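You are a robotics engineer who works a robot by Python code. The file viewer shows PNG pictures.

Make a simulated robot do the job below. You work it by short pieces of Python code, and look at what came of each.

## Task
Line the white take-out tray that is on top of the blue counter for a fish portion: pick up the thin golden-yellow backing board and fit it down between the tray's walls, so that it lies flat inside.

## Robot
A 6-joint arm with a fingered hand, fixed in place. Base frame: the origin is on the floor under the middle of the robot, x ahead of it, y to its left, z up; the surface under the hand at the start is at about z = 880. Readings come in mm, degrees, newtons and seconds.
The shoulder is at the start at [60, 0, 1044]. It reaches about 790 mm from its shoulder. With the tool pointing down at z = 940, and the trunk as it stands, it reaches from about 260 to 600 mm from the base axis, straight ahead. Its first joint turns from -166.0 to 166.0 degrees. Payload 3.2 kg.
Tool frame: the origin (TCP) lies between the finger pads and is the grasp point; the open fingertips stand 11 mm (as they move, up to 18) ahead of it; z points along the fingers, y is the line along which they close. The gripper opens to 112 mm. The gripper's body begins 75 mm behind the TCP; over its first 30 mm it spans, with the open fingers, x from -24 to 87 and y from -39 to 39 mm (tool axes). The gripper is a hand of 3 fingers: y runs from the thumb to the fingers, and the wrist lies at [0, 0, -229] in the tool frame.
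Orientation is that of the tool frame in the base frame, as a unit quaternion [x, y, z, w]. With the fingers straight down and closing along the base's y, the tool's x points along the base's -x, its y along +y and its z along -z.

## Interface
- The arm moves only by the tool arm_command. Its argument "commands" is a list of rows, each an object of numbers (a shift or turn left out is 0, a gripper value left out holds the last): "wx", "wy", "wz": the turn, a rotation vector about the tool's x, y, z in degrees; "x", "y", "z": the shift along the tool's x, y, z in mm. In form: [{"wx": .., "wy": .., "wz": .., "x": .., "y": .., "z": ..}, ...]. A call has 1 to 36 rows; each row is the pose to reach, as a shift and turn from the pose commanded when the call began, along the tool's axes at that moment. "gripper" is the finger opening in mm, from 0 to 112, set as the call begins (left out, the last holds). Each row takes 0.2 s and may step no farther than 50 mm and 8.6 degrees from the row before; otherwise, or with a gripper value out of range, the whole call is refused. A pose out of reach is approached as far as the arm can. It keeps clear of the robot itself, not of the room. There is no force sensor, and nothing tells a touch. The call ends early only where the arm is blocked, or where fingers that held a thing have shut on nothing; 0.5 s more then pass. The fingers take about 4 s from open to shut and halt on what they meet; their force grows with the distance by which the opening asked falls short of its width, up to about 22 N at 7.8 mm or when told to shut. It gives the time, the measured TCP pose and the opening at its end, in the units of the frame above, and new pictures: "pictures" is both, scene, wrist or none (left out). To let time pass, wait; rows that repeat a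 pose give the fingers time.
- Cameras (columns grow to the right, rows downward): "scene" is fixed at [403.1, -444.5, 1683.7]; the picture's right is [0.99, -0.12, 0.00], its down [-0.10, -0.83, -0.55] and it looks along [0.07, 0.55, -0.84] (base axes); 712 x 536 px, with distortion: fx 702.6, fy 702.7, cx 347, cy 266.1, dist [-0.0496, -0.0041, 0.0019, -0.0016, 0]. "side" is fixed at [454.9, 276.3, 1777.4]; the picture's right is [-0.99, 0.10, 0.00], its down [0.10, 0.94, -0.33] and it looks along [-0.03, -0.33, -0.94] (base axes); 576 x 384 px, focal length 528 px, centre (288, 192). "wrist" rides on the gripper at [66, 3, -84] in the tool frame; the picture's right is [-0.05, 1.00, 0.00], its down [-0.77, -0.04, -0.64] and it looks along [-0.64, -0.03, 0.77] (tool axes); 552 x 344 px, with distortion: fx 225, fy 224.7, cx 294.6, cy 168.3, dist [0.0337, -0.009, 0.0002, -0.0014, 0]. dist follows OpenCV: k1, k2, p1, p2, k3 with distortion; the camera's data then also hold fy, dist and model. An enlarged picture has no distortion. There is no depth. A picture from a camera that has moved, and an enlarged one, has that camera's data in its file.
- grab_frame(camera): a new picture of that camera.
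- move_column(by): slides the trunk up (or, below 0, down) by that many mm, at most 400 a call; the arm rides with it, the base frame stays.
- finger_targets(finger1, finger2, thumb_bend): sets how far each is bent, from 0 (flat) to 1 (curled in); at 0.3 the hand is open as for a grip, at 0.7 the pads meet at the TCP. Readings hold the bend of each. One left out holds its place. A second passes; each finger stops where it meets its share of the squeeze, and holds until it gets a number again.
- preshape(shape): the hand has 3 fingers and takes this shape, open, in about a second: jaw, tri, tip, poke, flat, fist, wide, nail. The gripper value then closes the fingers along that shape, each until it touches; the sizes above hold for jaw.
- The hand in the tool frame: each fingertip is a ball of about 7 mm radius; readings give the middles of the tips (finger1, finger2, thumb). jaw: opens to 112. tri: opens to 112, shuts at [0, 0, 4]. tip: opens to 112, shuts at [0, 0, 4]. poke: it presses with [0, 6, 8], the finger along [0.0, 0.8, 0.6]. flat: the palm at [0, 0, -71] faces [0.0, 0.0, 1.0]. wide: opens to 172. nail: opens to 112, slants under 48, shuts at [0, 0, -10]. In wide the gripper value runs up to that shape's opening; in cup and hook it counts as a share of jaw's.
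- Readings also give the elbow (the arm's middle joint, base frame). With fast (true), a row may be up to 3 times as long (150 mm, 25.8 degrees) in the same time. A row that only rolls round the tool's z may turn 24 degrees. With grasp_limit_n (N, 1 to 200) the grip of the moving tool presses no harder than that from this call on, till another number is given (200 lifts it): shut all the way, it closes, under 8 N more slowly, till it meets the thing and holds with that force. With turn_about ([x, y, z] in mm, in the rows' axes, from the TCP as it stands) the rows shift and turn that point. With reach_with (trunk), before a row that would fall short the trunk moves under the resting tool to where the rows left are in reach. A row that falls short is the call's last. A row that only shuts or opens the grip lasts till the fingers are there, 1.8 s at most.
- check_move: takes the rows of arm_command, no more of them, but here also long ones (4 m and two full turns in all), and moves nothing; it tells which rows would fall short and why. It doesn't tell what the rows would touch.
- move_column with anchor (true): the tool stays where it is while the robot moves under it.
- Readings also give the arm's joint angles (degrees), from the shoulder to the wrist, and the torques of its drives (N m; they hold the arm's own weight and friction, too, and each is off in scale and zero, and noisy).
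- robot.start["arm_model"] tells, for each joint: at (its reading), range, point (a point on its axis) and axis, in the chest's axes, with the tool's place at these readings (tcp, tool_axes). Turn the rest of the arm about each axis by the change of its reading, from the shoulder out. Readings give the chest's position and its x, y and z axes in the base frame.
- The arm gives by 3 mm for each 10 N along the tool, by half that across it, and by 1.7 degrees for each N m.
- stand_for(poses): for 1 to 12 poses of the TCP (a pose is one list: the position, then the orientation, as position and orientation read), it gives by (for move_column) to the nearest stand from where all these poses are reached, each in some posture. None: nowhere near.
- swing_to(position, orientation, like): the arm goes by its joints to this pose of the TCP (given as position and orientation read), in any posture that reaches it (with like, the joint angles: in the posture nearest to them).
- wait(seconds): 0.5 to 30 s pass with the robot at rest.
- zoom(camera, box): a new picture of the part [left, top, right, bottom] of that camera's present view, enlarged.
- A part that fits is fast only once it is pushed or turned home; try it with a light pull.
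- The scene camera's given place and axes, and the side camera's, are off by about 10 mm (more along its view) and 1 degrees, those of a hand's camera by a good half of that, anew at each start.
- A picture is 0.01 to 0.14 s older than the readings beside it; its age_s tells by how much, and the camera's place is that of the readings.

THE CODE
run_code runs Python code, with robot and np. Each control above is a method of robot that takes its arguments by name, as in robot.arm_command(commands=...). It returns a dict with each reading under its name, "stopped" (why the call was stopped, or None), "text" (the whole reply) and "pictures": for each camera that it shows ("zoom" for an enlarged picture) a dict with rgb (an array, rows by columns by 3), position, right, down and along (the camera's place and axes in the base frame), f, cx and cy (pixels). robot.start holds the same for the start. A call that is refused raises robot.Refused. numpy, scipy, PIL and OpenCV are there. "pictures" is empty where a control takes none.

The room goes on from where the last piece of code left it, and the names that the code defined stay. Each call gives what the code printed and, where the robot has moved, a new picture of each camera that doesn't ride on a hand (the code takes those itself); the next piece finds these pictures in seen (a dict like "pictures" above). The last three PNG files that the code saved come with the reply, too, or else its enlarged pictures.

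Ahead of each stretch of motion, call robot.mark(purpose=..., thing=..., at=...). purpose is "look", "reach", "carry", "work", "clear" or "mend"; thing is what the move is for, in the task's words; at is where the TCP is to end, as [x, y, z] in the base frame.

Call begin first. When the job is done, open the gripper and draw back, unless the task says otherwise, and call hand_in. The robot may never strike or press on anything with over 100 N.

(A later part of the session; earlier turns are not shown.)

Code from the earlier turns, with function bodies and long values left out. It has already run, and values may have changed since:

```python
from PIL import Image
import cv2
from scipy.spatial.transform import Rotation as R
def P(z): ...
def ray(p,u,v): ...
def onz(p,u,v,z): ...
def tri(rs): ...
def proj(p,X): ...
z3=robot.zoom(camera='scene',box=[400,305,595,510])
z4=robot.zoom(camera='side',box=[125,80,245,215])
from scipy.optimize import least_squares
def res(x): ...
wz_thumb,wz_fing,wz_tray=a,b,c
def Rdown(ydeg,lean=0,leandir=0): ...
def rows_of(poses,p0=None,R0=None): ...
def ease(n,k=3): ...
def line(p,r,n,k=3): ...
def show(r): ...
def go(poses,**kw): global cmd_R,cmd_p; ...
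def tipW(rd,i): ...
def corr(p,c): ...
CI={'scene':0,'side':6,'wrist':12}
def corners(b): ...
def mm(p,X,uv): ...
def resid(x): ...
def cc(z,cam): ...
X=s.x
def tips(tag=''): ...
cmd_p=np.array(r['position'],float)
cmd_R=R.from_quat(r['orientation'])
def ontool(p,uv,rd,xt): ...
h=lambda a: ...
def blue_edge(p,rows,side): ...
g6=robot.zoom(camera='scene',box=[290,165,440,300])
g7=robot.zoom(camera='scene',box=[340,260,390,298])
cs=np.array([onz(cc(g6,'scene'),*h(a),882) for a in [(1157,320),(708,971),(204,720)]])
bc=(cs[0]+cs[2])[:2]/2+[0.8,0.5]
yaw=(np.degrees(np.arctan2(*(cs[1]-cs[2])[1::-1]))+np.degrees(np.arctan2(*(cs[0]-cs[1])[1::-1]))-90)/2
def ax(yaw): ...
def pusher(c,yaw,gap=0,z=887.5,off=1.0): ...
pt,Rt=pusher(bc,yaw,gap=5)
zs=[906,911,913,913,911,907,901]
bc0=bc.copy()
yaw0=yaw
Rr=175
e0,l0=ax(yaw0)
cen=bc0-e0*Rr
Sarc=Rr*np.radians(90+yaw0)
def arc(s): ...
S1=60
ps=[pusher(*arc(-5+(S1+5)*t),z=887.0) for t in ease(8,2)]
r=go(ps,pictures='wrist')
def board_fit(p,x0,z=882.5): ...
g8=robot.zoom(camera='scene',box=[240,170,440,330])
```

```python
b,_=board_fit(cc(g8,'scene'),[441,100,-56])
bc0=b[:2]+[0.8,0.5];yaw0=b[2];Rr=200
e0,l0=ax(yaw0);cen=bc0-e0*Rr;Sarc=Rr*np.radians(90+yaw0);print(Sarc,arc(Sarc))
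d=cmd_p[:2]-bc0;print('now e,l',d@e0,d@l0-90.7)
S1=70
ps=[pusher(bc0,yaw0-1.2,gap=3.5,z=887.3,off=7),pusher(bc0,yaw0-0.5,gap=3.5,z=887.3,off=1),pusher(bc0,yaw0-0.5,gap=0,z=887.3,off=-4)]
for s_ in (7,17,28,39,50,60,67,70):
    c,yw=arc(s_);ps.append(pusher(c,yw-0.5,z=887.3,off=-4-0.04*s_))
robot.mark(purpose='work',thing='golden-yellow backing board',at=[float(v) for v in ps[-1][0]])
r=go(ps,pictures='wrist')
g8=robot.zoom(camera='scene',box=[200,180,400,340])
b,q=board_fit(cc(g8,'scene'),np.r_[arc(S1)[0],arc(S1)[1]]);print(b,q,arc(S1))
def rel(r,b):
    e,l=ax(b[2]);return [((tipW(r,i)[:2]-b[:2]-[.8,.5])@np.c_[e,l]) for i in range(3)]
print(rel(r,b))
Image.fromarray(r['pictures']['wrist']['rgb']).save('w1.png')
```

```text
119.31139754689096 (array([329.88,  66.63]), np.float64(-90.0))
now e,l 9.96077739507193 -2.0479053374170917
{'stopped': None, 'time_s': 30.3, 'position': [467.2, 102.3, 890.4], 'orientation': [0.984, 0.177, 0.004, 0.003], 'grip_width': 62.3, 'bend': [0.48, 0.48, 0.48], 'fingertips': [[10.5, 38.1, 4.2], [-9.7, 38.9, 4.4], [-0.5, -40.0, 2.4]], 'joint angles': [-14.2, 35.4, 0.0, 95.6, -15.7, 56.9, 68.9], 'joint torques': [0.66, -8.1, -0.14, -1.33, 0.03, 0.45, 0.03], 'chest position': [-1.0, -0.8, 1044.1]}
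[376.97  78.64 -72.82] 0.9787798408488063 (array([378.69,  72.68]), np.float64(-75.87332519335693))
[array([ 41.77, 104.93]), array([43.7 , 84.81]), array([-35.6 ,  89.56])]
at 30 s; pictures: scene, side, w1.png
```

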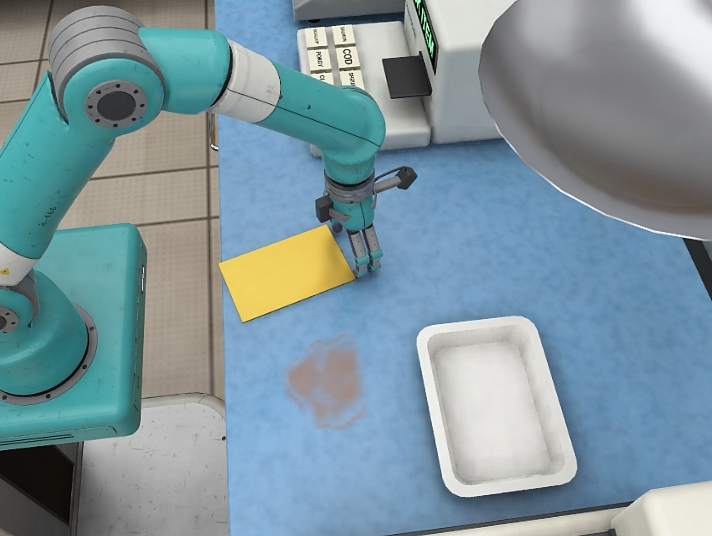

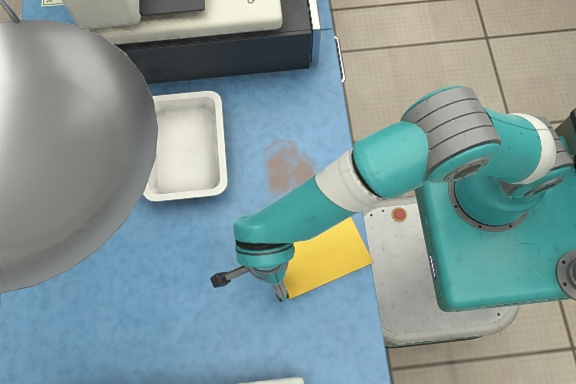

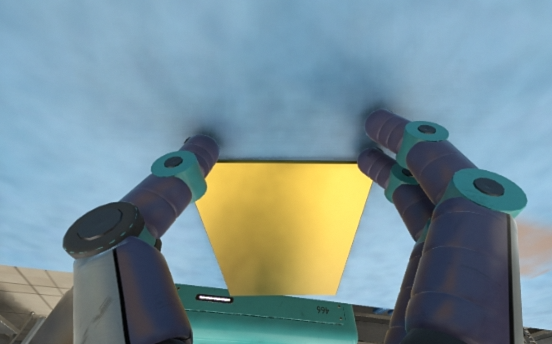

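```python
bc0=b[:2]+[0.8,0.5];yaw0=b[2];Rr=205
e0,l0=ax(yaw0);cen=bc0-e0*Rr;Sarc=Rr*np.radians(90+yaw0)
S1=Sarc+arc(Sarc)[0][0]-314.5;print(Sarc,S1,arc(S1))
d=cmd_p[:2]-bc0;off0,gap0=d@e0,d@l0-90.7;lead0=-76.37-yaw0;print(off0,gap0,lead0)
ps=[]
for t in ease(8,2):
    c,yw=arc(S1*t);ps.append(pusher(c,yw+lead0*(1-t)-0.5*t,z=887.3,off=off0+(3-off0)*t,gap=gap0*(1-t)-1.5*t))
robot.mark(purpose='work',thing='golden-yellow backing board',at=[float(v) for v in ps[-1][0]])
r=go(ps,pictures='wrist')
g8=robot.zoom(camera='scene',box=[165,215,335,335])
b,q=board_fit(cc(g8,'scene'),np.r_[arc(S1)[0],arc(S1)[1]]);print(b,q)
print(rel(r,b))
Image.fromarray(P(g8)['rgb']).save('a.png')
Image.fromarray(r['pictures']['wrist']['rgb']).save('w1.png')
```

```text
61.471177507283585 64.1830816323673 (array([314.5 ,  69.99]), np.float64(-90.0))
5.285843405610275 -0.7789223761652835 -3.550678209106664
{'stopped': None, 'time_s': 32.3, 'position': [404.7, 65.8, 890.8], 'orientation': [0.998, 0.055, 0.004, 0.003], 'grip_width': 59.8, 'bend': [0.48, 0.47, 0.5], 'fingertips': [[10.5, 38.1, 4.2], [-10.6, 39.3, 3.1], [-0.2, -36.0, 3.5]], 'joint angles': [-11.1, 25.1, 0.0, 114.7, -12.7, 46.3, 83.2], 'joint torques': [-0.15, -4.62, -0.29, -0.25, 0.46, 0.54, 0.03], 'chest position': [-1.1, -1.2, 1044.2]}
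[313.53  68.83 -89.15] 0.5858585858585859
[array([ 41.82, 104.42]), array([45.02, 83.52]), array([-30.93,  86.72])]
at 32 s; pictures: scene, side, a.png, w1.png
```

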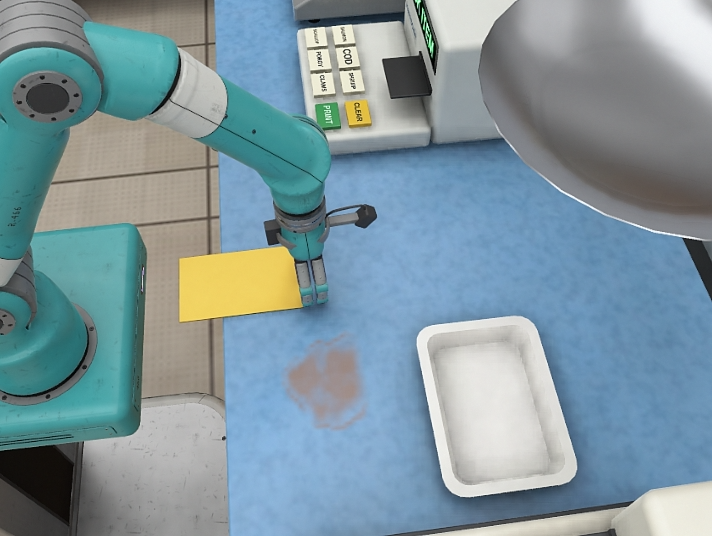

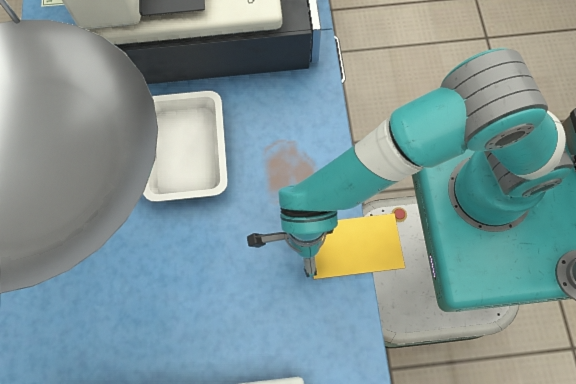

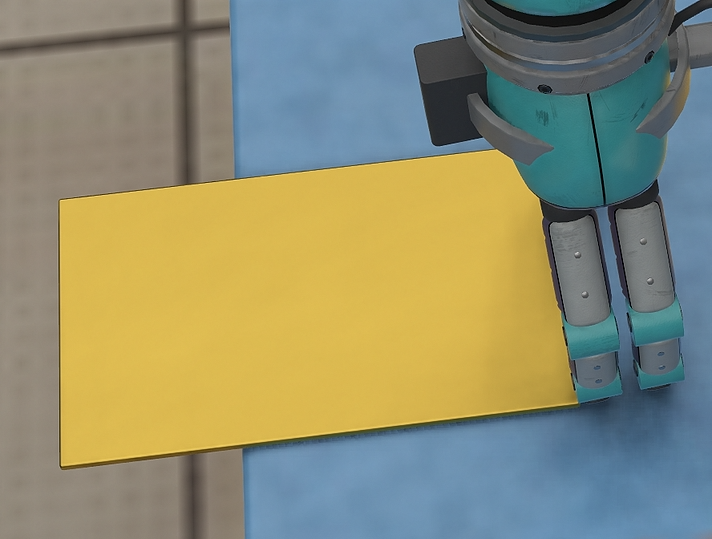

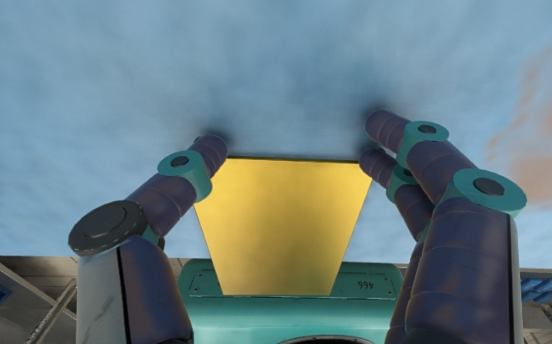

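```python
Rg=Rdown(-89.2)
robot.mark(purpose='reach',thing='golden-yellow backing board',at=[269.5,68.5,883])
p0=cmd_p.copy()
ps=line([269.5,68.5,903],Rg,9,3)
zs=[906,915,921,924,924,921,915,908,903]
ps=[(np.r_[p0[0]+3,p0[1],895],cmd_R)]+[(np.r_[p[:2],z],q) for (p,q),z in zip(ps,zs)]
r=go(ps[:1])
r=go(ps[1:],gripper=112,pictures='wrist')
print([tipW(r,i) for i in range(3)])
g8=robot.zoom(camera='scene',box=[165,215,335,335])
b,q=board_fit(cc(g8,'scene'),b);print(b,q)
w10=r['pictures']['wrist'];r10=r
print(board_fit(cc(w10,'wrist'),b,z=880.3))
print(rel(r,b))
Image.fromarray(P(g8)['rgb']).save('a.png')
Image.fromarray(w10['rgb']).resize((1104,688),Image.LANCZOS).save('w1.png')
```

```text
{'stopped': None, 'time_s': 33.0, 'position': [407.6, 67.1, 895.9], 'orientation': [0.999, 0.053, 0.001, 0.001], 'grip_width': 65.7, 'bend': [0.47, 0.47, 0.47], 'fingertips': [[9.3, 38.5, 5.1], [-10.6, 39.3, 3.1], [-0.9, -40.8, 5.2]], 'joint angles': [-10.9, 24.8, 0.0, 113.8, -12.7, 48.0, 82.2], 'joint torques': [0.12, -9.85, -0.17, -3.27, 0.13, -0.04, -0.01], 'chest position': [-0.8, -1.0, 1044.0]}
{'stopped': None, 'time_s': 35.1, 'position': [270.2, 67.7, 902.1], 'orientation': [1.0, 0.005, 0.001, 0.0], 'grip_width': 111.7, 'bend': [0.3, 0.3, 0.3], 'fingertips': [[10.2, 62.9, 3.3], [-10.0, 62.1, 4.1], [0.0, -62.2, 3.6]], 'joint angles': [-17.8, 4.3, 0.0, 144.4, -9.2, 36.2, 97.8], 'joint torques': [0.24, -5.26, -0.31, -3.1, 0.13, 0.07, -0.03], 'chest position': [-0.7, -1.0, 1044.1]}
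[array([281.04,   4.91, 898.82]), array([260.83,   5.5 , 897.98]), array([269.59, 129.9 , 898.5 ])]
[313.82  69.89 -89.47] 0.6963855421686747
(array([314.74,  72.11, -89.46]), np.float64(0.9714285714285714))
[array([ 65.17, -34.19]), array([ 64.39, -54.39]), array([-59.92, -44.48])]
at 35 s; pictures: scene, side, a.png, w1.png
```

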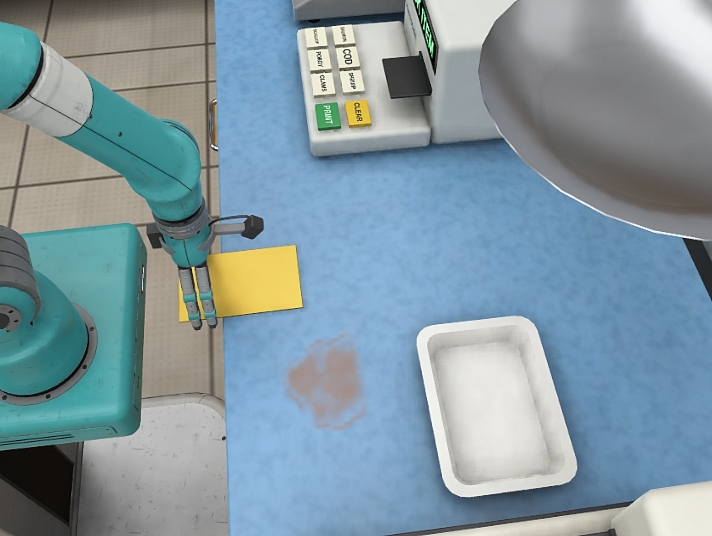

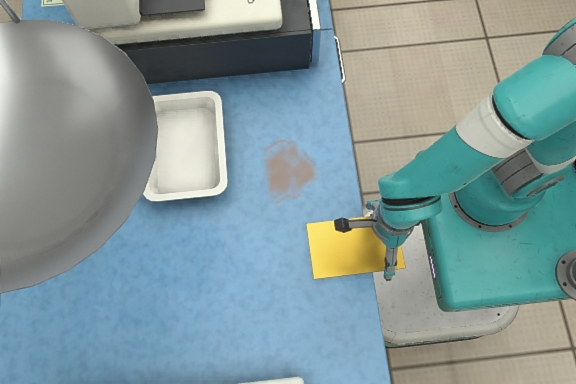

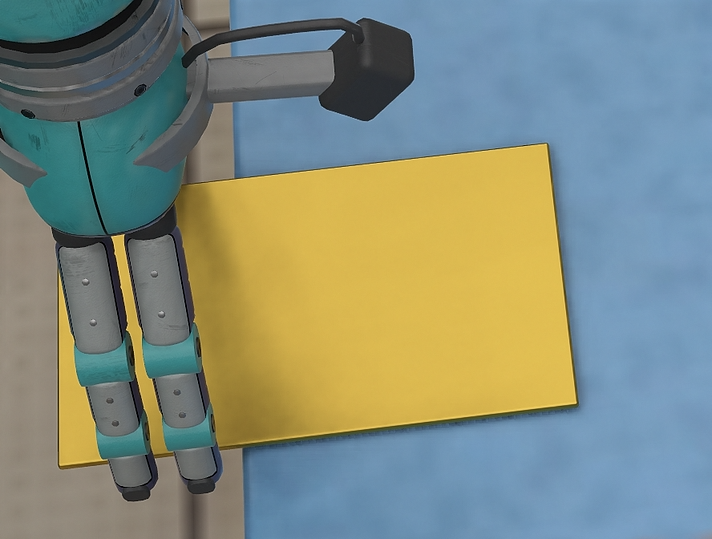

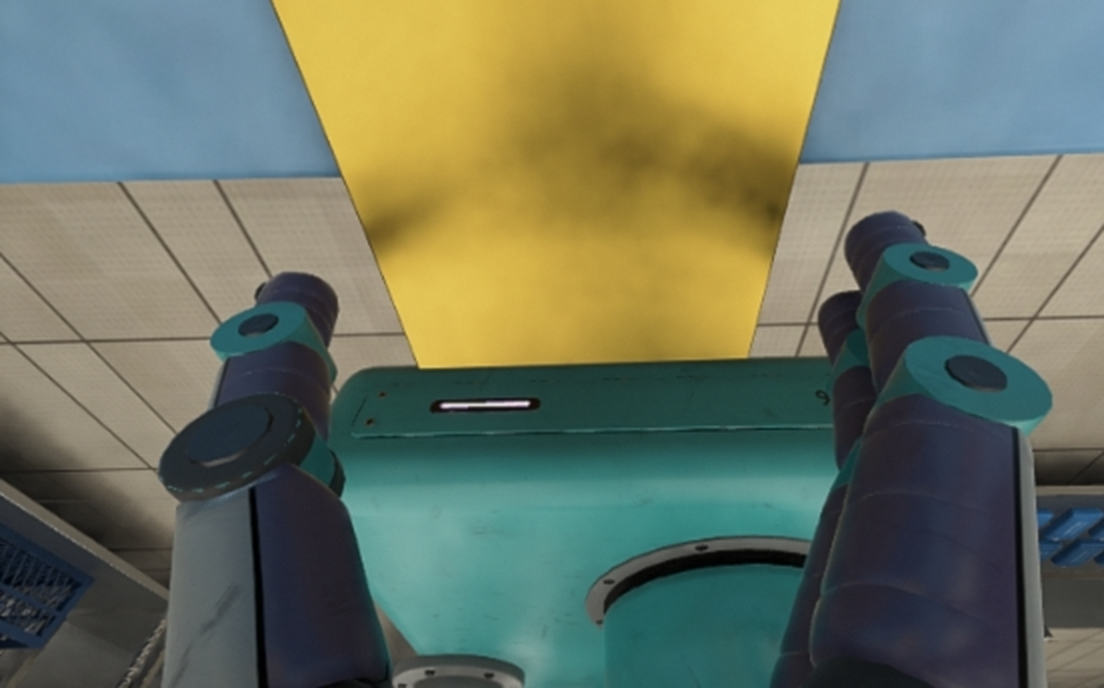

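```python
Rg=Rdown(-89.4)
robot.mark(purpose='reach',thing='golden-yellow backing board',at=[268.3,71.7,883])
ps=[([268.8,70.7,900],Rg),([268.3,71.7,895],Rg),([268.3,71.7,889.5],Rg),([268.3,71.7,885],Rg),([268.3,71.7,883],Rg)]
r=go(ps,pictures='wrist')
print([tipW(r,i) for i in range(3)])
g8=robot.zoom(camera='scene',box=[165,215,335,345])
b,q=board_fit(cc(g8,'scene'),b);print(b,q)
w11=r['pictures']['wrist'];r11=r
print(board_fit(cc(w11,'wrist'),b,z=880.3))
Image.fromarray(P(g8)['rgb']).save('a.png')
Image.fromarray(w11['rgb']).resize((1104,688),Image.LANCZOS).save('w1.png')
```

```text
{'stopped': None, 'time_s': 36.4, 'position': [267.9, 70.8, 882.5], 'orientation': [1.0, 0.005, 0.0, 0.0], 'grip_width': 111.7, 'bend': [0.3, 0.3, 0.3], 'fingertips': [[10.2, 62.9, 3.3], [-10.0, 62.1, 4.1], [0.0, -62.2, 3.6]], 'joint angles': [-18.8, 8.0, 0.0, 146.0, -7.5, 30.0, 100.4], 'joint torques': [-0.1, -5.84, -0.31, -2.12, 0.07, -0.01, 0.04], 'chest position': [-0.7, -1.0, 1044.1]}
[array([278.73,   8.01, 879.2 ]), array([258.52,   8.6 , 878.4 ]), array([267.28, 133.  , 878.9 ])]
[313.8   69.9  -89.43] 0.7017114914425427
(array([311.71,  71.26, -89.45]), np.float64(0.6582914572864321))
at 36 s; pictures: scene, side, a.png, w1.png
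```

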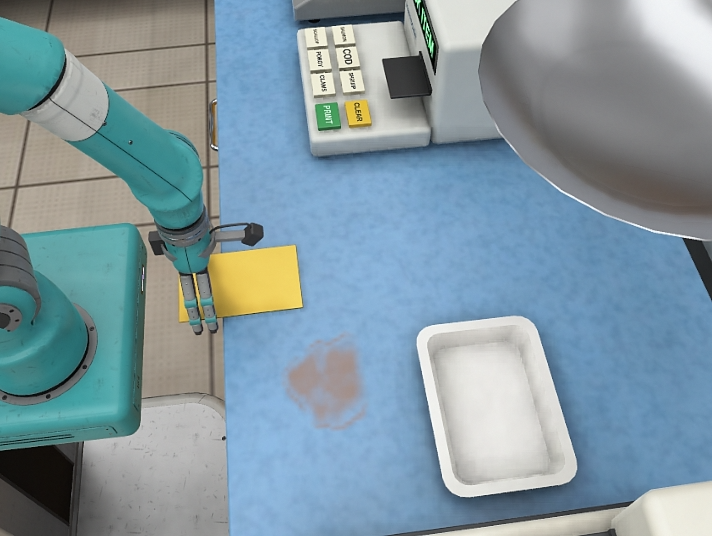

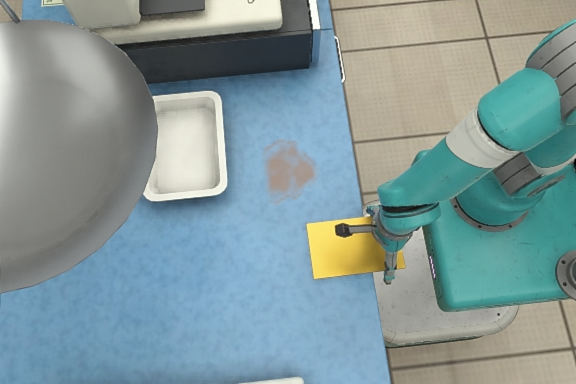

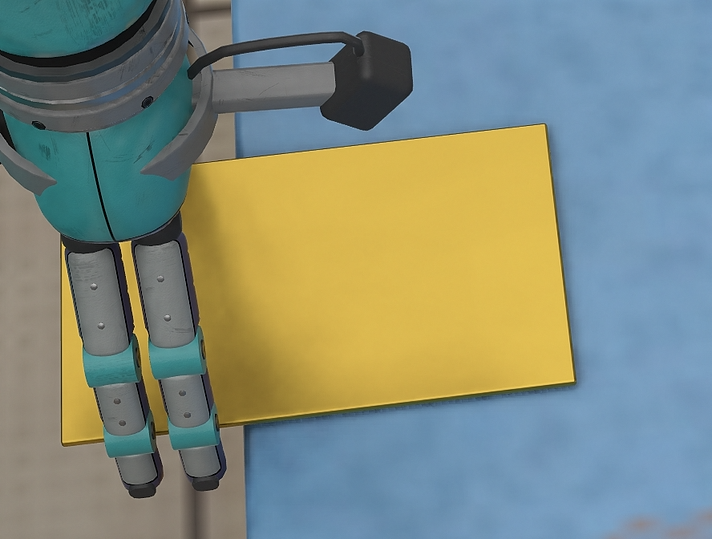

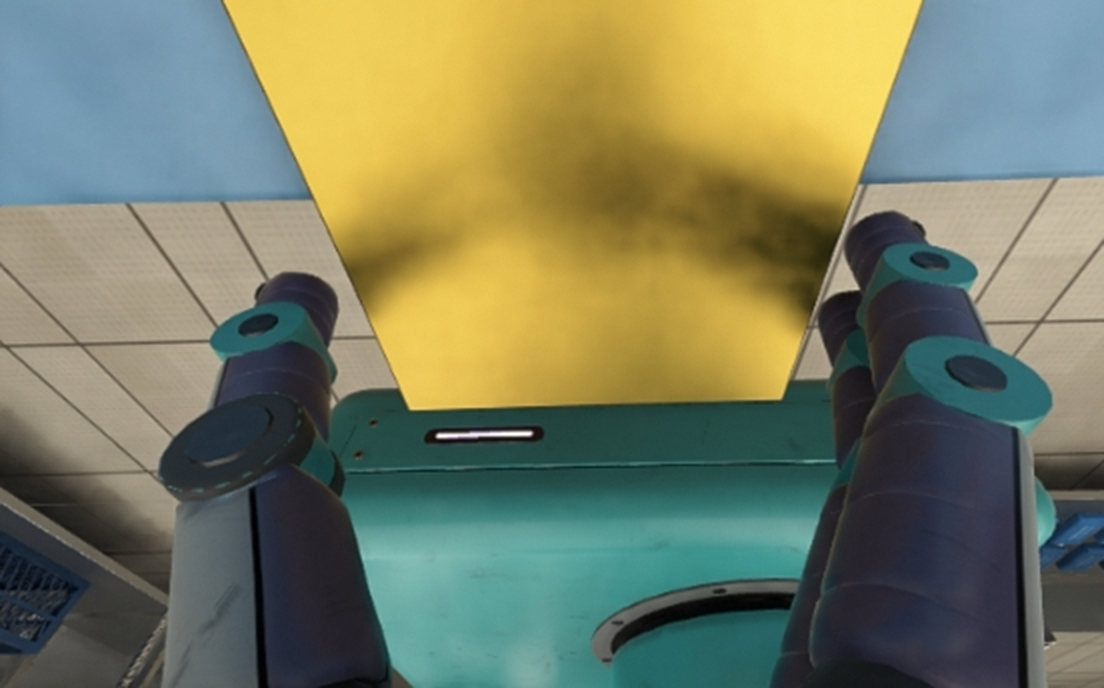

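```python
robot.mark(purpose='reach',thing='golden-yellow backing board',at=[268.3,71.7,883])
r=go([(cmd_p.copy(),cmd_R)],gripper=90,grasp_limit_n=14,pictures='wrist')
print([tipW(r,i) for i in range(3)])
g8=robot.zoom(camera='scene',box=[165,215,335,345])
b,q=board_fit(cc(g8,'scene'),b);print(b,q)
w12=P(robot.grab_frame(camera='wrist'));r12=r
tips()
Image.fromarray(P(g8)['rgb']).save('a.png')
Image.fromarray(w12['rgb']).resize((1104,688),Image.LANCZOS).save('w1.png')
```

```text
{'stopped': None, 'time_s': 37.6, 'position': [267.8, 70.8, 882.6], 'orientation': [1.0, 0.005, 0.0, 0.0], 'grip_width': 99.7, 'bend': [0.36, 0.36, 0.35], 'fingertips': [[9.8, 55.5, 5.0], [-10.0, 54.6, 4.8], [0.1, -54.4, 3.9]], 'joint angles': [-18.8, 7.9, 0.0, 146.1, -7.5, 30.0, 100.4], 'joint torques': [-0.12, -5.5, -0.41, -2.39, 0.05, 0.01, 0.03], 'chest position': [-0.7, -1.0, 1044.1]}
[array([278.15,  15.4 , 877.6 ]), array([258.35,  16.1 , 877.8 ]), array([267.36, 125.2 , 878.7 ])]
[313.88  71.2  -89.53] 0.5061124694376528
at 38 s; pictures: scene, side, tips.png, a.png, w1.png
```

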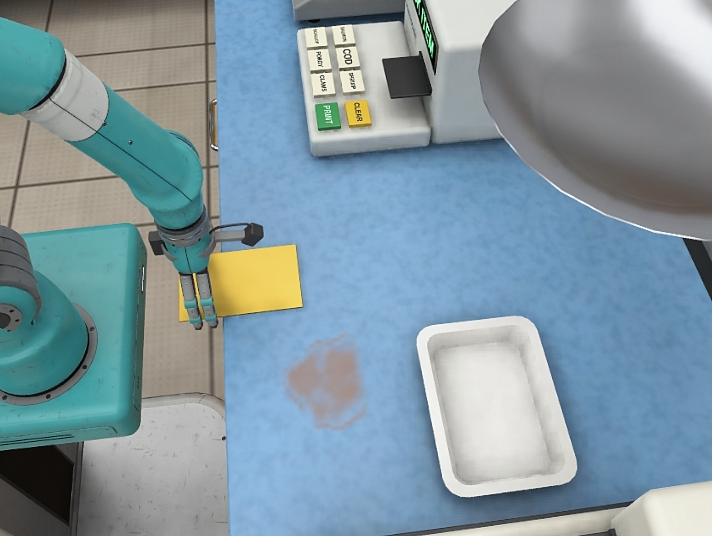

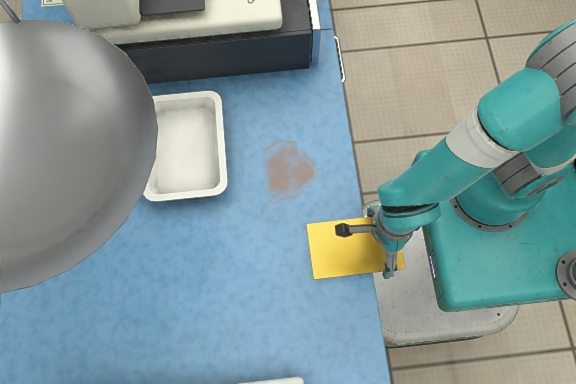

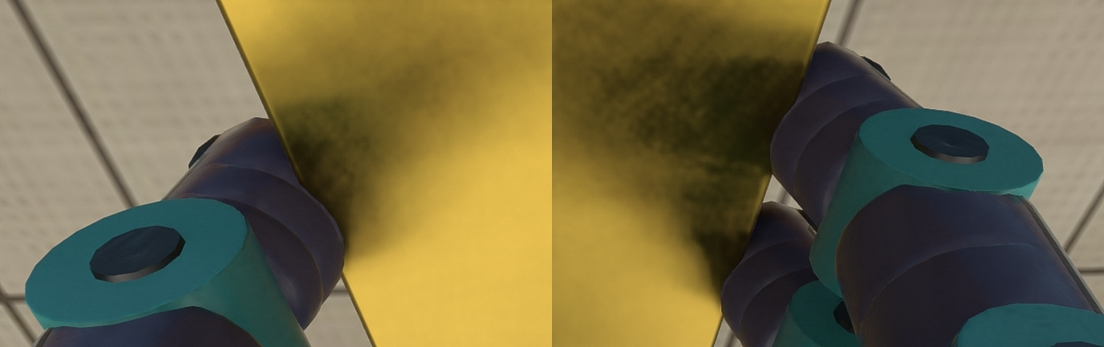

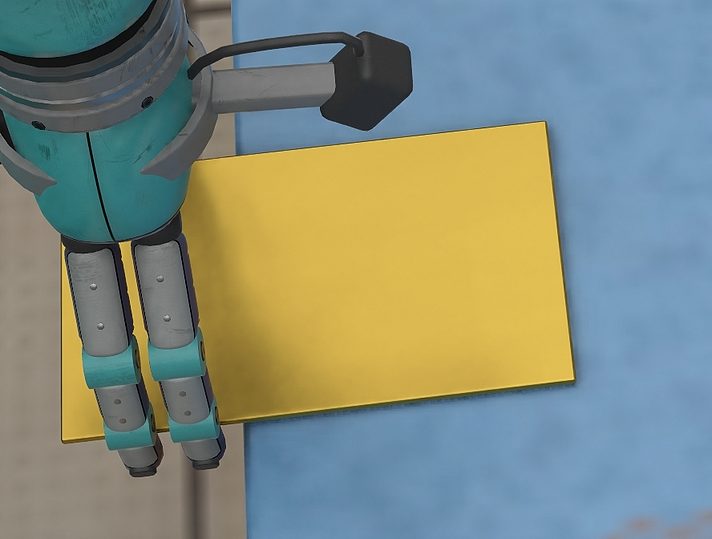

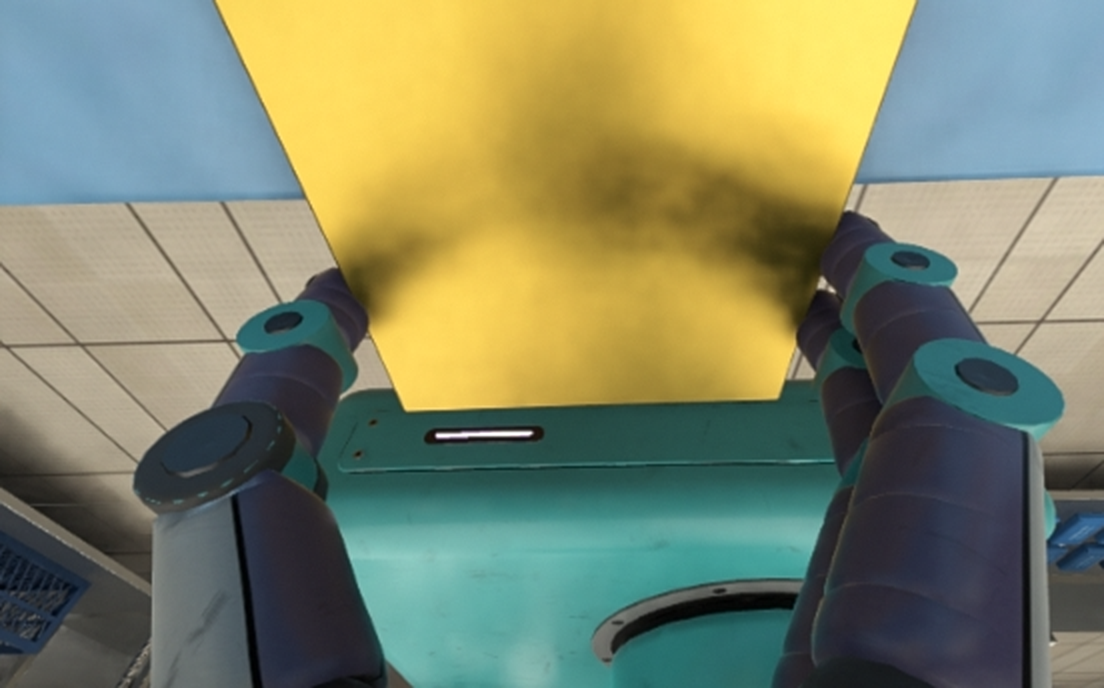

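```python
robot.mark(purpose='carry',thing='golden-yellow backing board',at=[270,71.7,908])
r=go(line([270,71.7,908],cmd_R,5,2),pictures='wrist')
g8=robot.zoom(camera='scene',box=[165,205,335,335])
w13=r['pictures']['wrist'];r13=r
Image.fromarray(P(g8)['rgb']).save('a.png')
Image.fromarray(np.hstack([w12['rgb'],w13['rgb']])).save('w1.png')
```

```text
{'stopped': None, 'time_s': 38.9, 'position': [269.6, 73.5, 908.1], 'orientation': [1.0, 0.005, 0.0, 0.0], 'grip_width': 98.0, 'bend': [0.36, 0.36, 0.36], 'fingertips': [[9.8, 55.5, 5.0], [-10.0, 54.6, 4.8], [0.1, -54.4, 3.9]], 'joint angles': [-18.9, 3.4, 0.0, 143.6, -9.7, 38.3, 98.3], 'joint torques': [0.02, -4.85, -0.38, -3.28, 0.01, 0.0, -0.01], 'chest position': [-0.7, -1.0, 1044.1]}
at 39 s; pictures: scene, side, a.png, w1.png
```

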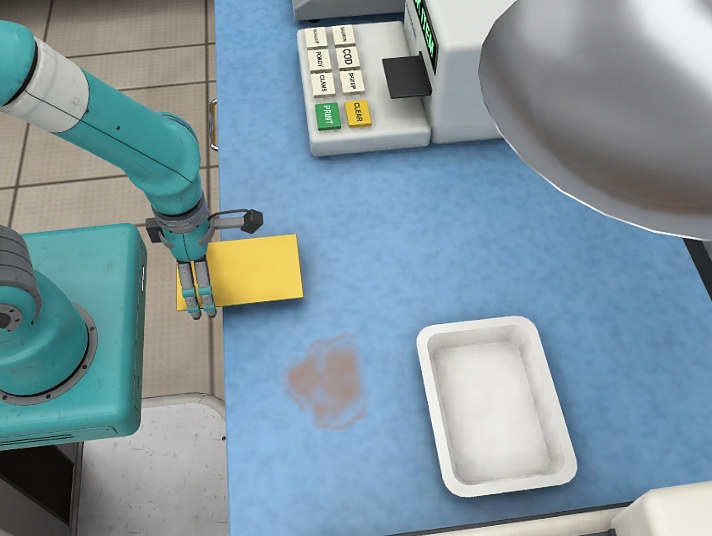

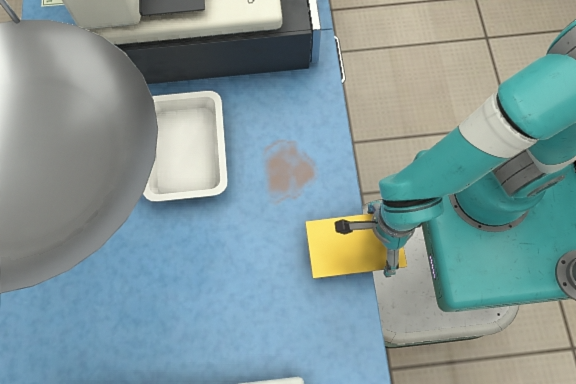

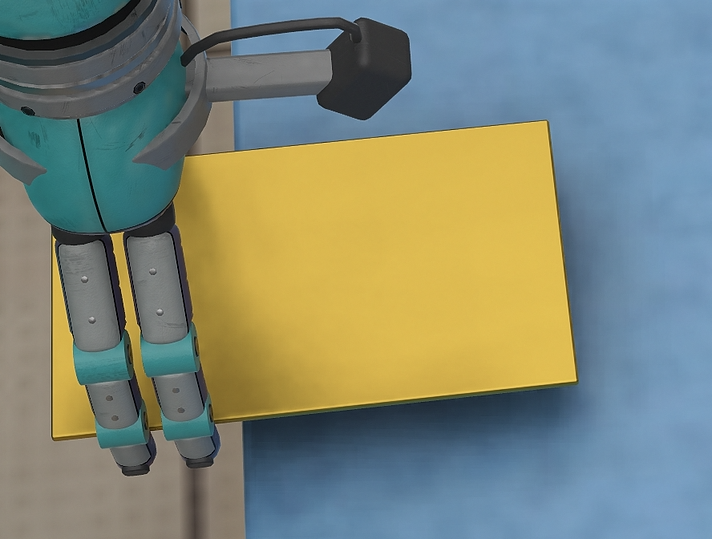

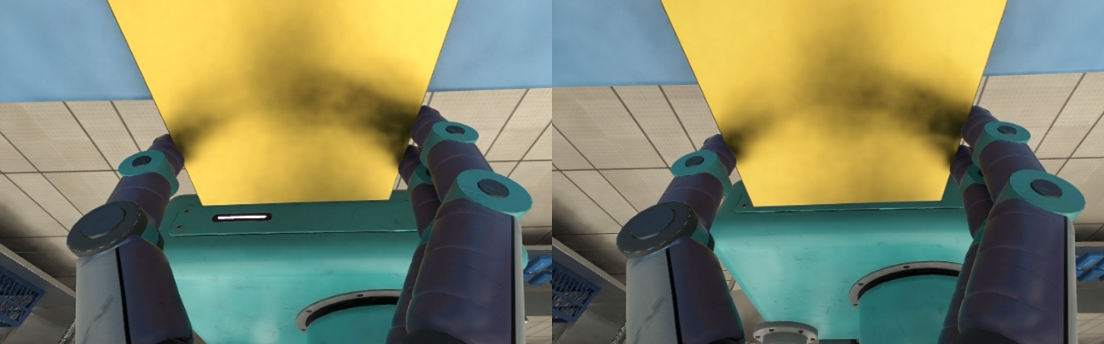

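```python
def Rp(tilt,lean,yaw=0): return R.from_euler('z',yaw,degrees=True)*R.from_euler('x',-tilt,degrees=True)*R.from_euler('y',-lean,degrees=True)*Rdown(0)
hov=np.array([601,-188,937.]);Rh=Rp(4,6.5)
n=20
ps=line(hov,Rh,n,4)
ps=[(np.r_[p[:2],908+(937-908)*np.sin(min(1,(i+1)/11)*np.pi/2)],q) for i,(p,q) in enumerate(ps)]
c=robot.check_move(commands=rows_of(ps+[([602,-186,926],Rp(11,4.5)),([602,-185,919],Rp(15,3))]));print(c['text'])
if c['text'].startswith('every'):
    robot.mark(purpose='carry',thing='golden-yellow backing board',at=[602,-185,919])
    r=go(ps,pictures='wrist');r14=r;w14=r['pictures']['wrist']
    k1=robot.zoom(camera='scene',box=[400,305,595,510]);k2=robot.zoom(camera='side',box=[125,80,245,215])
    Image.fromarray(P(k1)['rgb']).resize((1424,1078),Image.BICUBIC).save('a.png')
    Image.fromarray(P(k2)['rgb']).resize((1152,768),Image.BICUBIC).save('b.png')
    Image.fromarray(w14['rgb']).resize((1104,688),Image.LANCZOS).save('w1.png')
```

```text
every row is in reach
fingertips at the last pose, as now bent (base frame): [[657.0, -176.0, 914.0], [657.0, -196.0, 919.0], [548.0, -187.0, 912.0]]
{'stopped': None, 'time_s': 43.3, 'position': [599.9, -189.5, 936.6], 'orientation': [0.706, 0.706, 0.016, 0.063], 'grip_width': 97.7, 'bend': [0.36, 0.36, 0.36], 'fingertips': [[9.8, 55.5, 5.0], [-10.0, 54.6, 4.8], [0.1, -54.4, 3.9]], 'joint angles': [18.6, 63.6, 0.0, 29.8, -30.2, 94.8, -47.0], 'joint torques': [-0.28, -17.23, -0.23, -4.09, 0.17, -0.08, 0.07], 'chest position': [-0.5, 0.2, 1045.0]}
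at 43 s; pictures: scene, side, a.png, b.png, w1.png
```

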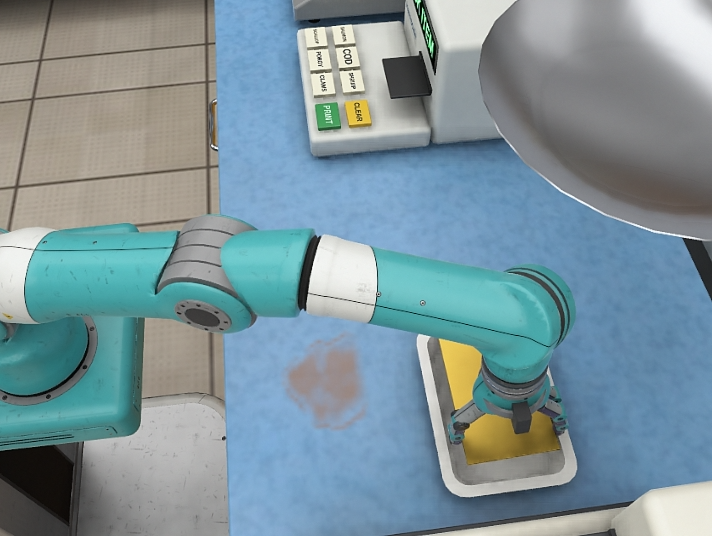

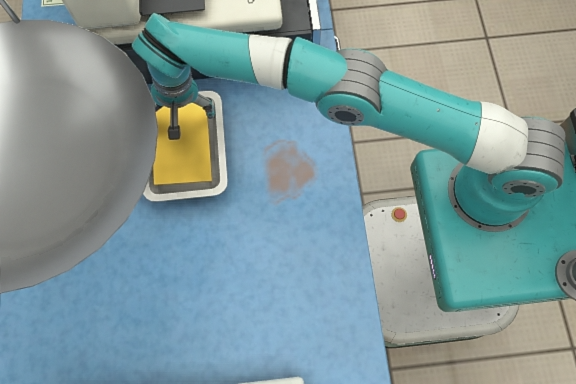

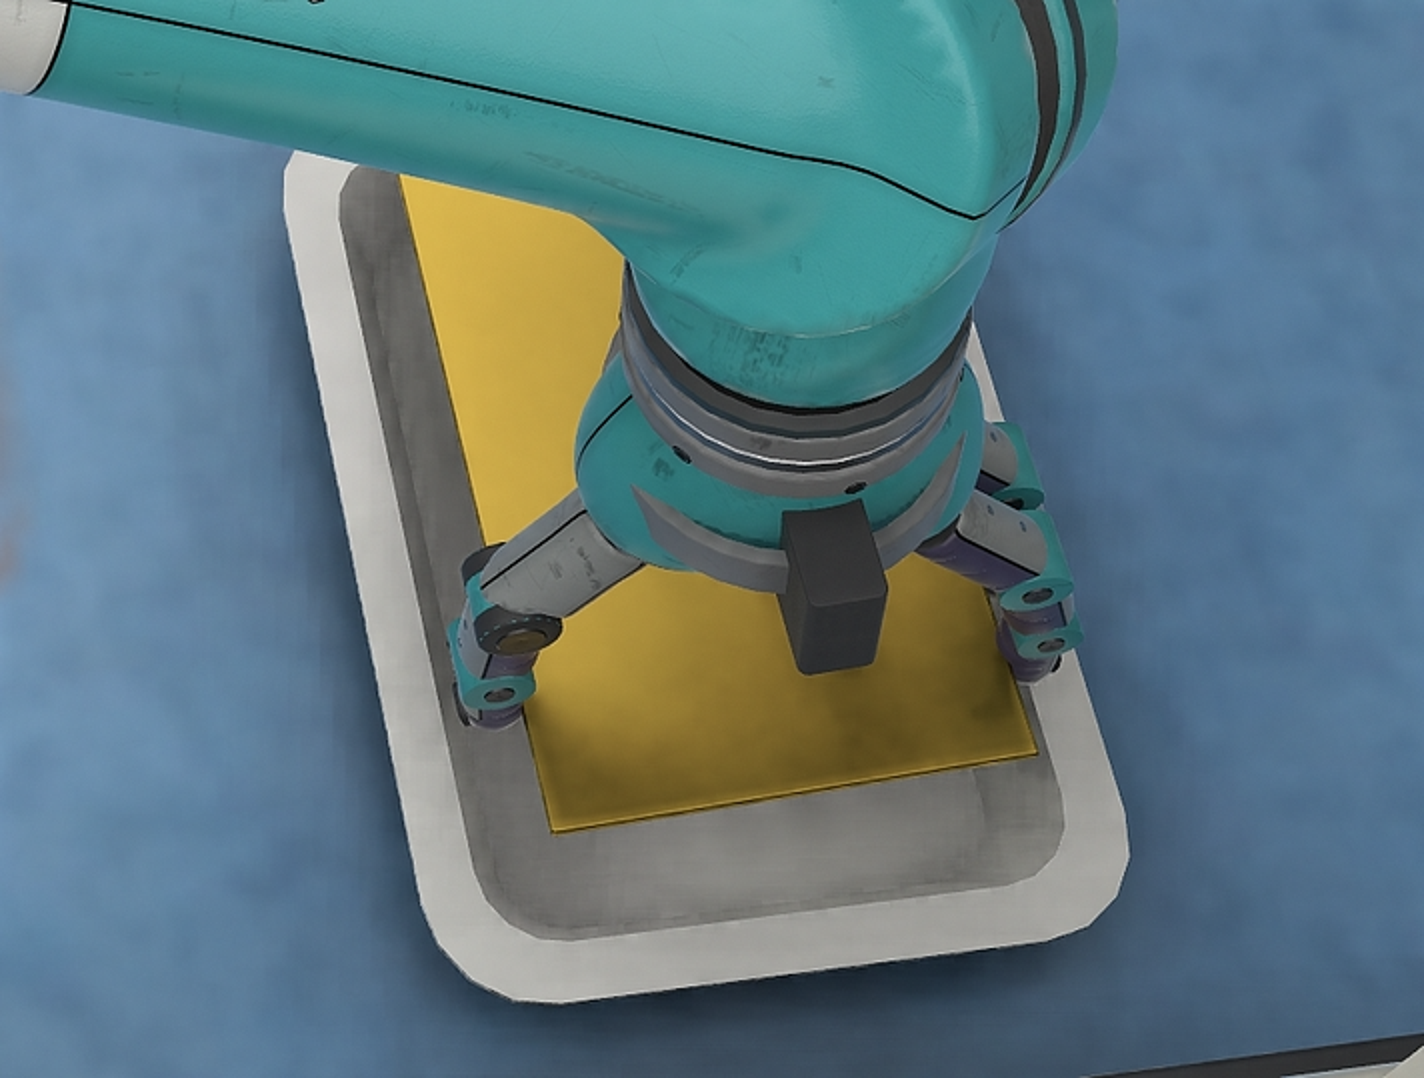

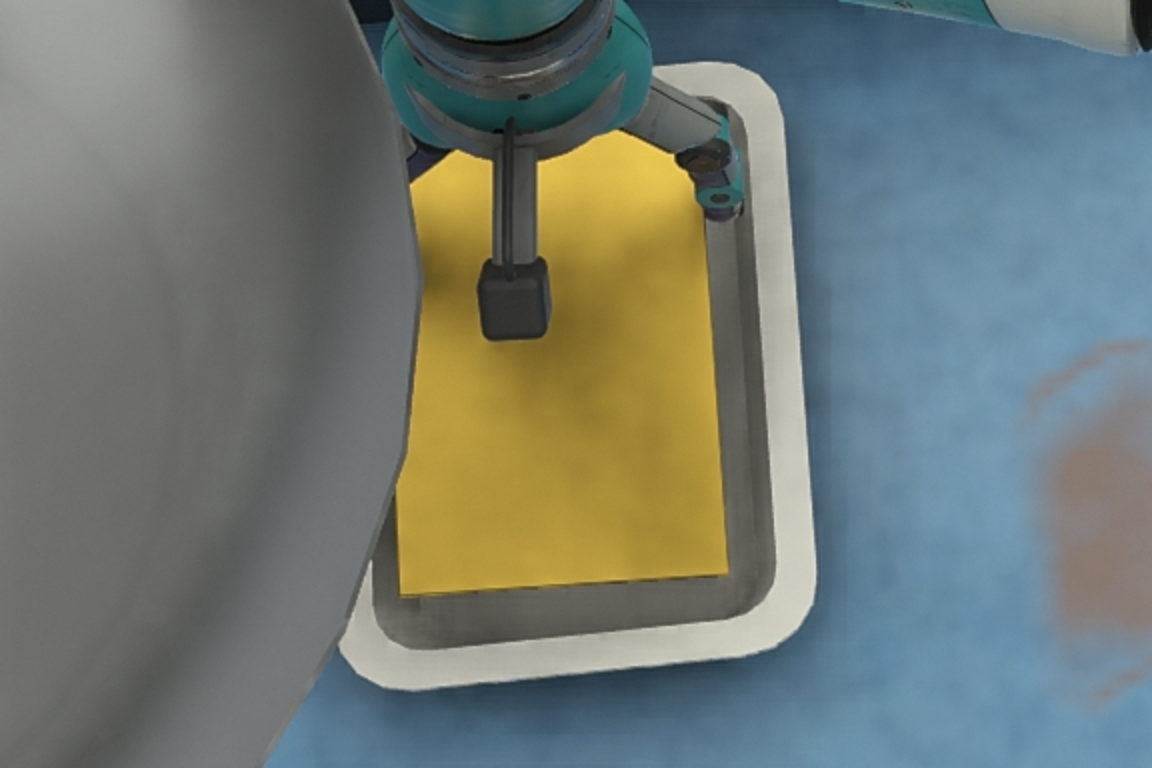

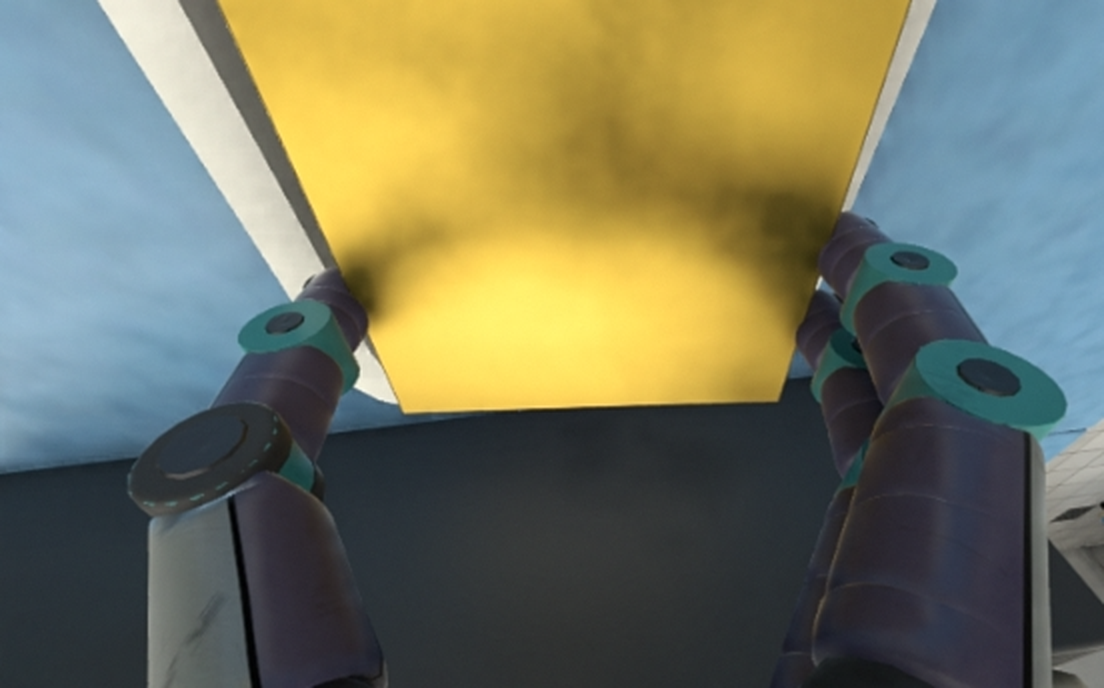

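```python
h=lambda a:(a[0]/2-.25,a[1]/2-.25)
def held(rd,hb,L,Wd):
    Rt=R.from_quat(rd['orientation']);Rb=R.from_rotvec(np.radians(hb[3:6]))
    return [np.array(rd['position'])+Rt.apply(hb[:3]+Rb.apply([sx*L/2,sy*Wd/2,0])) for sx,sy in ((1,-1),(1,1),(-1,1),(-1,-1))]
hc=[('scene',P(k1),r14,3,h((551,832))),('scene',P(k1),r14,2,h((1039,753))),('side',P(k2),r14,0,h((728,574))),('side',P(k2),r14,1,h((400,596))),('wrist',w14,r14,3,h((403,413))),('wrist',w14,r14,2,h((779,401)))]
he=[('scene',P(k1),r14,0,3,h((399,175))),('side',P(k2),r14,0,3,h((704,225))),('wrist',w14,r14,0,3,h((217,0))),('wrist',w14,r14,1,2,h((911,0)))]
# tray lines: (cam,pic,level,axis,sign,uv); level 0 outer rim, 1 inner rim, 2 floor
to=[]
def add(cam,p,lv,axn,sg,pts,hh=True):
    for a in pts: to.append((cam,p,lv,axn,sg,h(a) if hh else a))
p=P(z3)
add('scene',p,0,1,1,[(368,104),(790,56)]);add('scene',p,0,0,1,[(915,134),(1124,806)]);add('scene',p,0,1,-1,[(560,1002),(1045,940)]);add('scene',p,0,0,-1,[(284,208),(421,898)])
add('scene',p,1,1,1,[(400,147),(785,102)]);add('scene',p,1,0,1,[(877,172),(1060,795)]);add('scene',p,1,1,-1,[(575,940),(1005,884)]);add('scene',p,1,0,-1,[(340,222),(478,870)])
add('scene',p,2,1,1,[(430,224),(745,187)]);add('scene',p,2,0,1,[(824,245),(984,810)]);add('scene',p,2,0,-1,[(374,290),(440,600)])
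p=P(z4)
add('side',p,0,1,-1,[(400,93),(705,62)]);add('side',p,0,0,-1,[(784,125),(817,575)]);add('side',p,0,1,1,[(415,689),(745,656)])
add('side',p,1,1,-1,[(410,123),(695,95)]);add('side',p,1,0,-1,[(747,140),(776,565)]);add('side',p,1,1,1,[(430,649),(725,619)])
add('side',p,2,1,-1,[(460,180),(690,157)]);add('side',p,2,0,1,[(416,440),(420,600)]);add('side',p,2,0,-1,[(734,220),(755,560)])
p=P(wz_tray)
add('wrist',p,0,0,-1,[(640,193),(770,191),(160,209)]);add('wrist',p,0,0,1,[(670,532),(920,526)]);add('wrist',p,0,1,1,[(890,262),(975,465)]);add('wrist',p,0,1,-1,[(105,262),(168,338)])
add('wrist',p,2,0,1,[(620,430),(890,423)])
add('wrist',w14,0,0,-1,[(98,0),(290,298)]);add('wrist',w14,0,0,1,[(937,0),(850,208)]);add('wrist',w14,1,0,-1,[(178,0),(325,265)])
def resid2(x):
    out=list(resid(x[:24]));hb=x[24:30];T=x[30:]
    out.append((x[20]-882.6)/0.4)
    for cam,p,rd,i,uv in hc: out+=list(mm(corr(p,x[CI[cam]:]),held(rd,hb,x[22],x[23])[i],uv)/0.5)
    for cam,p,rd,i,j,uv in he:
        C=held(rd,hb,x[22],x[23]);o,d=ray(corr(p,x[CI[cam]:]),*uv);nn=np.cross(d,C[j]-C[i]);out.append((C[i]-o)@nn/np.linalg.norm(nn)/0.5)
    out+=list((hb-[46.5,-1,0,0,0,0])/[1.5,1.5,1,1,1.5,1])
    a=np.radians(T[2]);AX=np.array([[np.cos(a),np.sin(a)],[-np.sin(a),np.cos(a)]])
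    for cam,p,lv,axn,sg,uv in to:
        q=onz(corr(p,x[CI[cam]:]),*uv,T[3] if lv<2 else T[4])[:2]-T[:2]
        out.append((sg*q@AX[axn]-(T[5+axn]/2-[0,T[7],T[8]][lv]))/(1.2 if p is P(wz_tray) else 0.6))
    return np.array(out)
s=least_squares(resid2,np.r_[X[:24],46.5,-1,0,0,0,0,602,-145,0,909,882,150,210,12,21],loss='soft_l1',f_scale=1.5);X2=s.x
sd_=np.sqrt(np.diag(np.linalg.inv(s.jac.T@s.jac)))
print(X2[:30].reshape(5,6));print('tray',X2[30:]);print(sd_[24:]);print(np.abs(s.fun).max(),np.std(s.fun))
print(np.array(held(r14,X2[24:30],X2[22],X2[23])))
print(s.fun[-len(to):])
```

```text
[[ -0.9    4.34  19.26   0.2   -0.36   0.54]
 [  3.6   -4.66  -6.93  -0.11  -0.05   0.5 ]
 [  1.16   3.53   8.59  -0.41   0.49  -0.17]
 [503.98 137.54 882.3  -37.35 159.02  98.97]
 [ 47.5   -0.04   0.7    0.06  -1.     0.05]]
tray [ 600.   -144.49   -0.13  910.38  885.98  149.56  209.27   12.21   21.08]
[0.6  0.39 0.63 0.4  0.48 0.14 0.38 0.69 0.11 0.58 0.81 0.49 0.56 0.22
 0.29]
2.3220891354365727 0.644991026980648
[[ 551.44  -63.06  920.66]
 [ 649.81  -62.79  931.58]
 [ 648.78 -221.24  944.85]
 [ 550.41 -221.51  933.92]]
[-0.16 -0.01 -0.58  0.15  0.08  0.08  0.1  -0.24 -0.06  0.47  0.79 -0.43
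  0.59  0.11  0.2  -1.32  0.18  0.51  0.36 -0.37  0.02 -0.37 -0.9   0.1
  0.44  0.16 -0.08  0.42  0.16  0.43  0.05 -0.29 -0.65 -0.54 -0.49 -0.1
  0.13  0.35  0.47 -0.56  0.55 -0.07  0.27 -0.11  0.21 -0.2   0.   -0.84
  0.45 -0.27 -0.01  0.32  0.11  0.18 -0.47  0.67 -0.4 ]
at 43 s; pictures: none, as the robot has not moved
```

```python
X=X2[:24].copy();hb=X2[24:30].copy();T=X2[30:].copy()
Rf=Rp(13.3,3.0,-0.4)
def bottom(p,q): 
    C=held({'position':p,'orientation':q.as_quat()},hb+[0,0,3,0,0,0],X[22],X[23]);return np.array(C)
C=bottom(np.zeros(3),Rf)
pf=np.array([T[0]-C[:,0].mean(),-65.5-C[:2,1].mean(),887.5-C[0,2]]);print(pf);print(bottom(pf,Rf))
print([pf+Rf.apply(t) for t in r['fingertips']])
ps=line(pf+[0.5,0.8,0.3],Rf,8,3)
c=robot.check_move(commands=rows_of(ps));print(c['text'])
if c['text'].startswith('every'):
    robot.mark(purpose='carry',thing='golden-yellow backing board',at=[float(v) for v in pf])
    r=go(ps,pictures='wrist');r15=r;w15=r['pictures']['wrist']
    print(bottom(r['position'],R.from_quat(r['orientation'])),[tipW(r,i) for i in range(3)])
    k3=robot.zoom(camera='scene',box=[400,305,595,510]);k4=robot.zoom(camera='side',box=[125,80,245,215])
    Image.fromarray(P(k3)['rgb']).resize((1424,1078),Image.BICUBIC).save('a.png')
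    Image.fromarray(P(k4)['rgb']).resize((1152,768),Image.BICUBIC).save('b.png')
    Image.fromarray(w15['rgb']).resize((1104,688),Image.LANCZOS).save('w1.png')
    Ct=held(r,hb,X[22],X[23]);print([proj(cc(k3,'scene'),q)*2 for q in Ct],[proj(cc(k4,'side'),q)*2 for q in Ct])
```

```text
[ 599.53 -187.92  924.13]
[[ 551.25  -65.69  887.5 ]
 [ 650.1   -65.31  892.46]
 [ 648.74 -219.39  931.71]
 [ 549.89 -219.78  926.75]]
[array([ 655.28, -179.25,  919.84]), array([ 654.24, -198.48,  924.55]), array([ 545.4 , -188.99,  917.55])]
every row is in reach
fingertips at the last pose, as now bent (base frame): [[655.0, -179.0, 920.0], [655.0, -198.0, 925.0], [546.0, -189.0, 918.0]]
{'stopped': None, 'time_s': 45.3, 'position': [599.6, -186.8, 924.7], 'orientation': [0.704, 0.701, -0.062, 0.101], 'grip_width': 97.6, 'bend': [0.36, 0.36, 0.36], 'fingertips': [[9.8, 55.5, 5.0], [-10.0, 54.6, 4.8], [0.1, -54.4, 3.9]], 'joint angles': [14.4, 64.2, 0.0, 32.1, -39.9, 92.6, -39.7], 'joint torques': [-0.08, -16.39, -0.23, -4.62, -0.08, -0.02, 0.02], 'chest position': [-0.7, 0.2, 1045.0]}
[[ 551.83  -64.39  888.04]
 [ 650.66  -64.29  893.41]
 [ 648.69 -218.43  932.45]
 [ 549.86 -218.53  927.07]] [array([ 655.39, -178.29,  920.66]), array([ 654.27, -197.52,  925.34]), array([ 545.5 , -187.71,  917.88])]
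[array([387.25, 230.64]), array([801.31, 171.66]), array([1021.18,  750.63]), array([542.15, 820.03])] [array([740.57, 604.44]), array([424.48, 631.64]), array([388.08, 137.77]), array([699.89, 115.23])]
at 45 s; pictures: scene, side, a.png, b.png, w1.png
```

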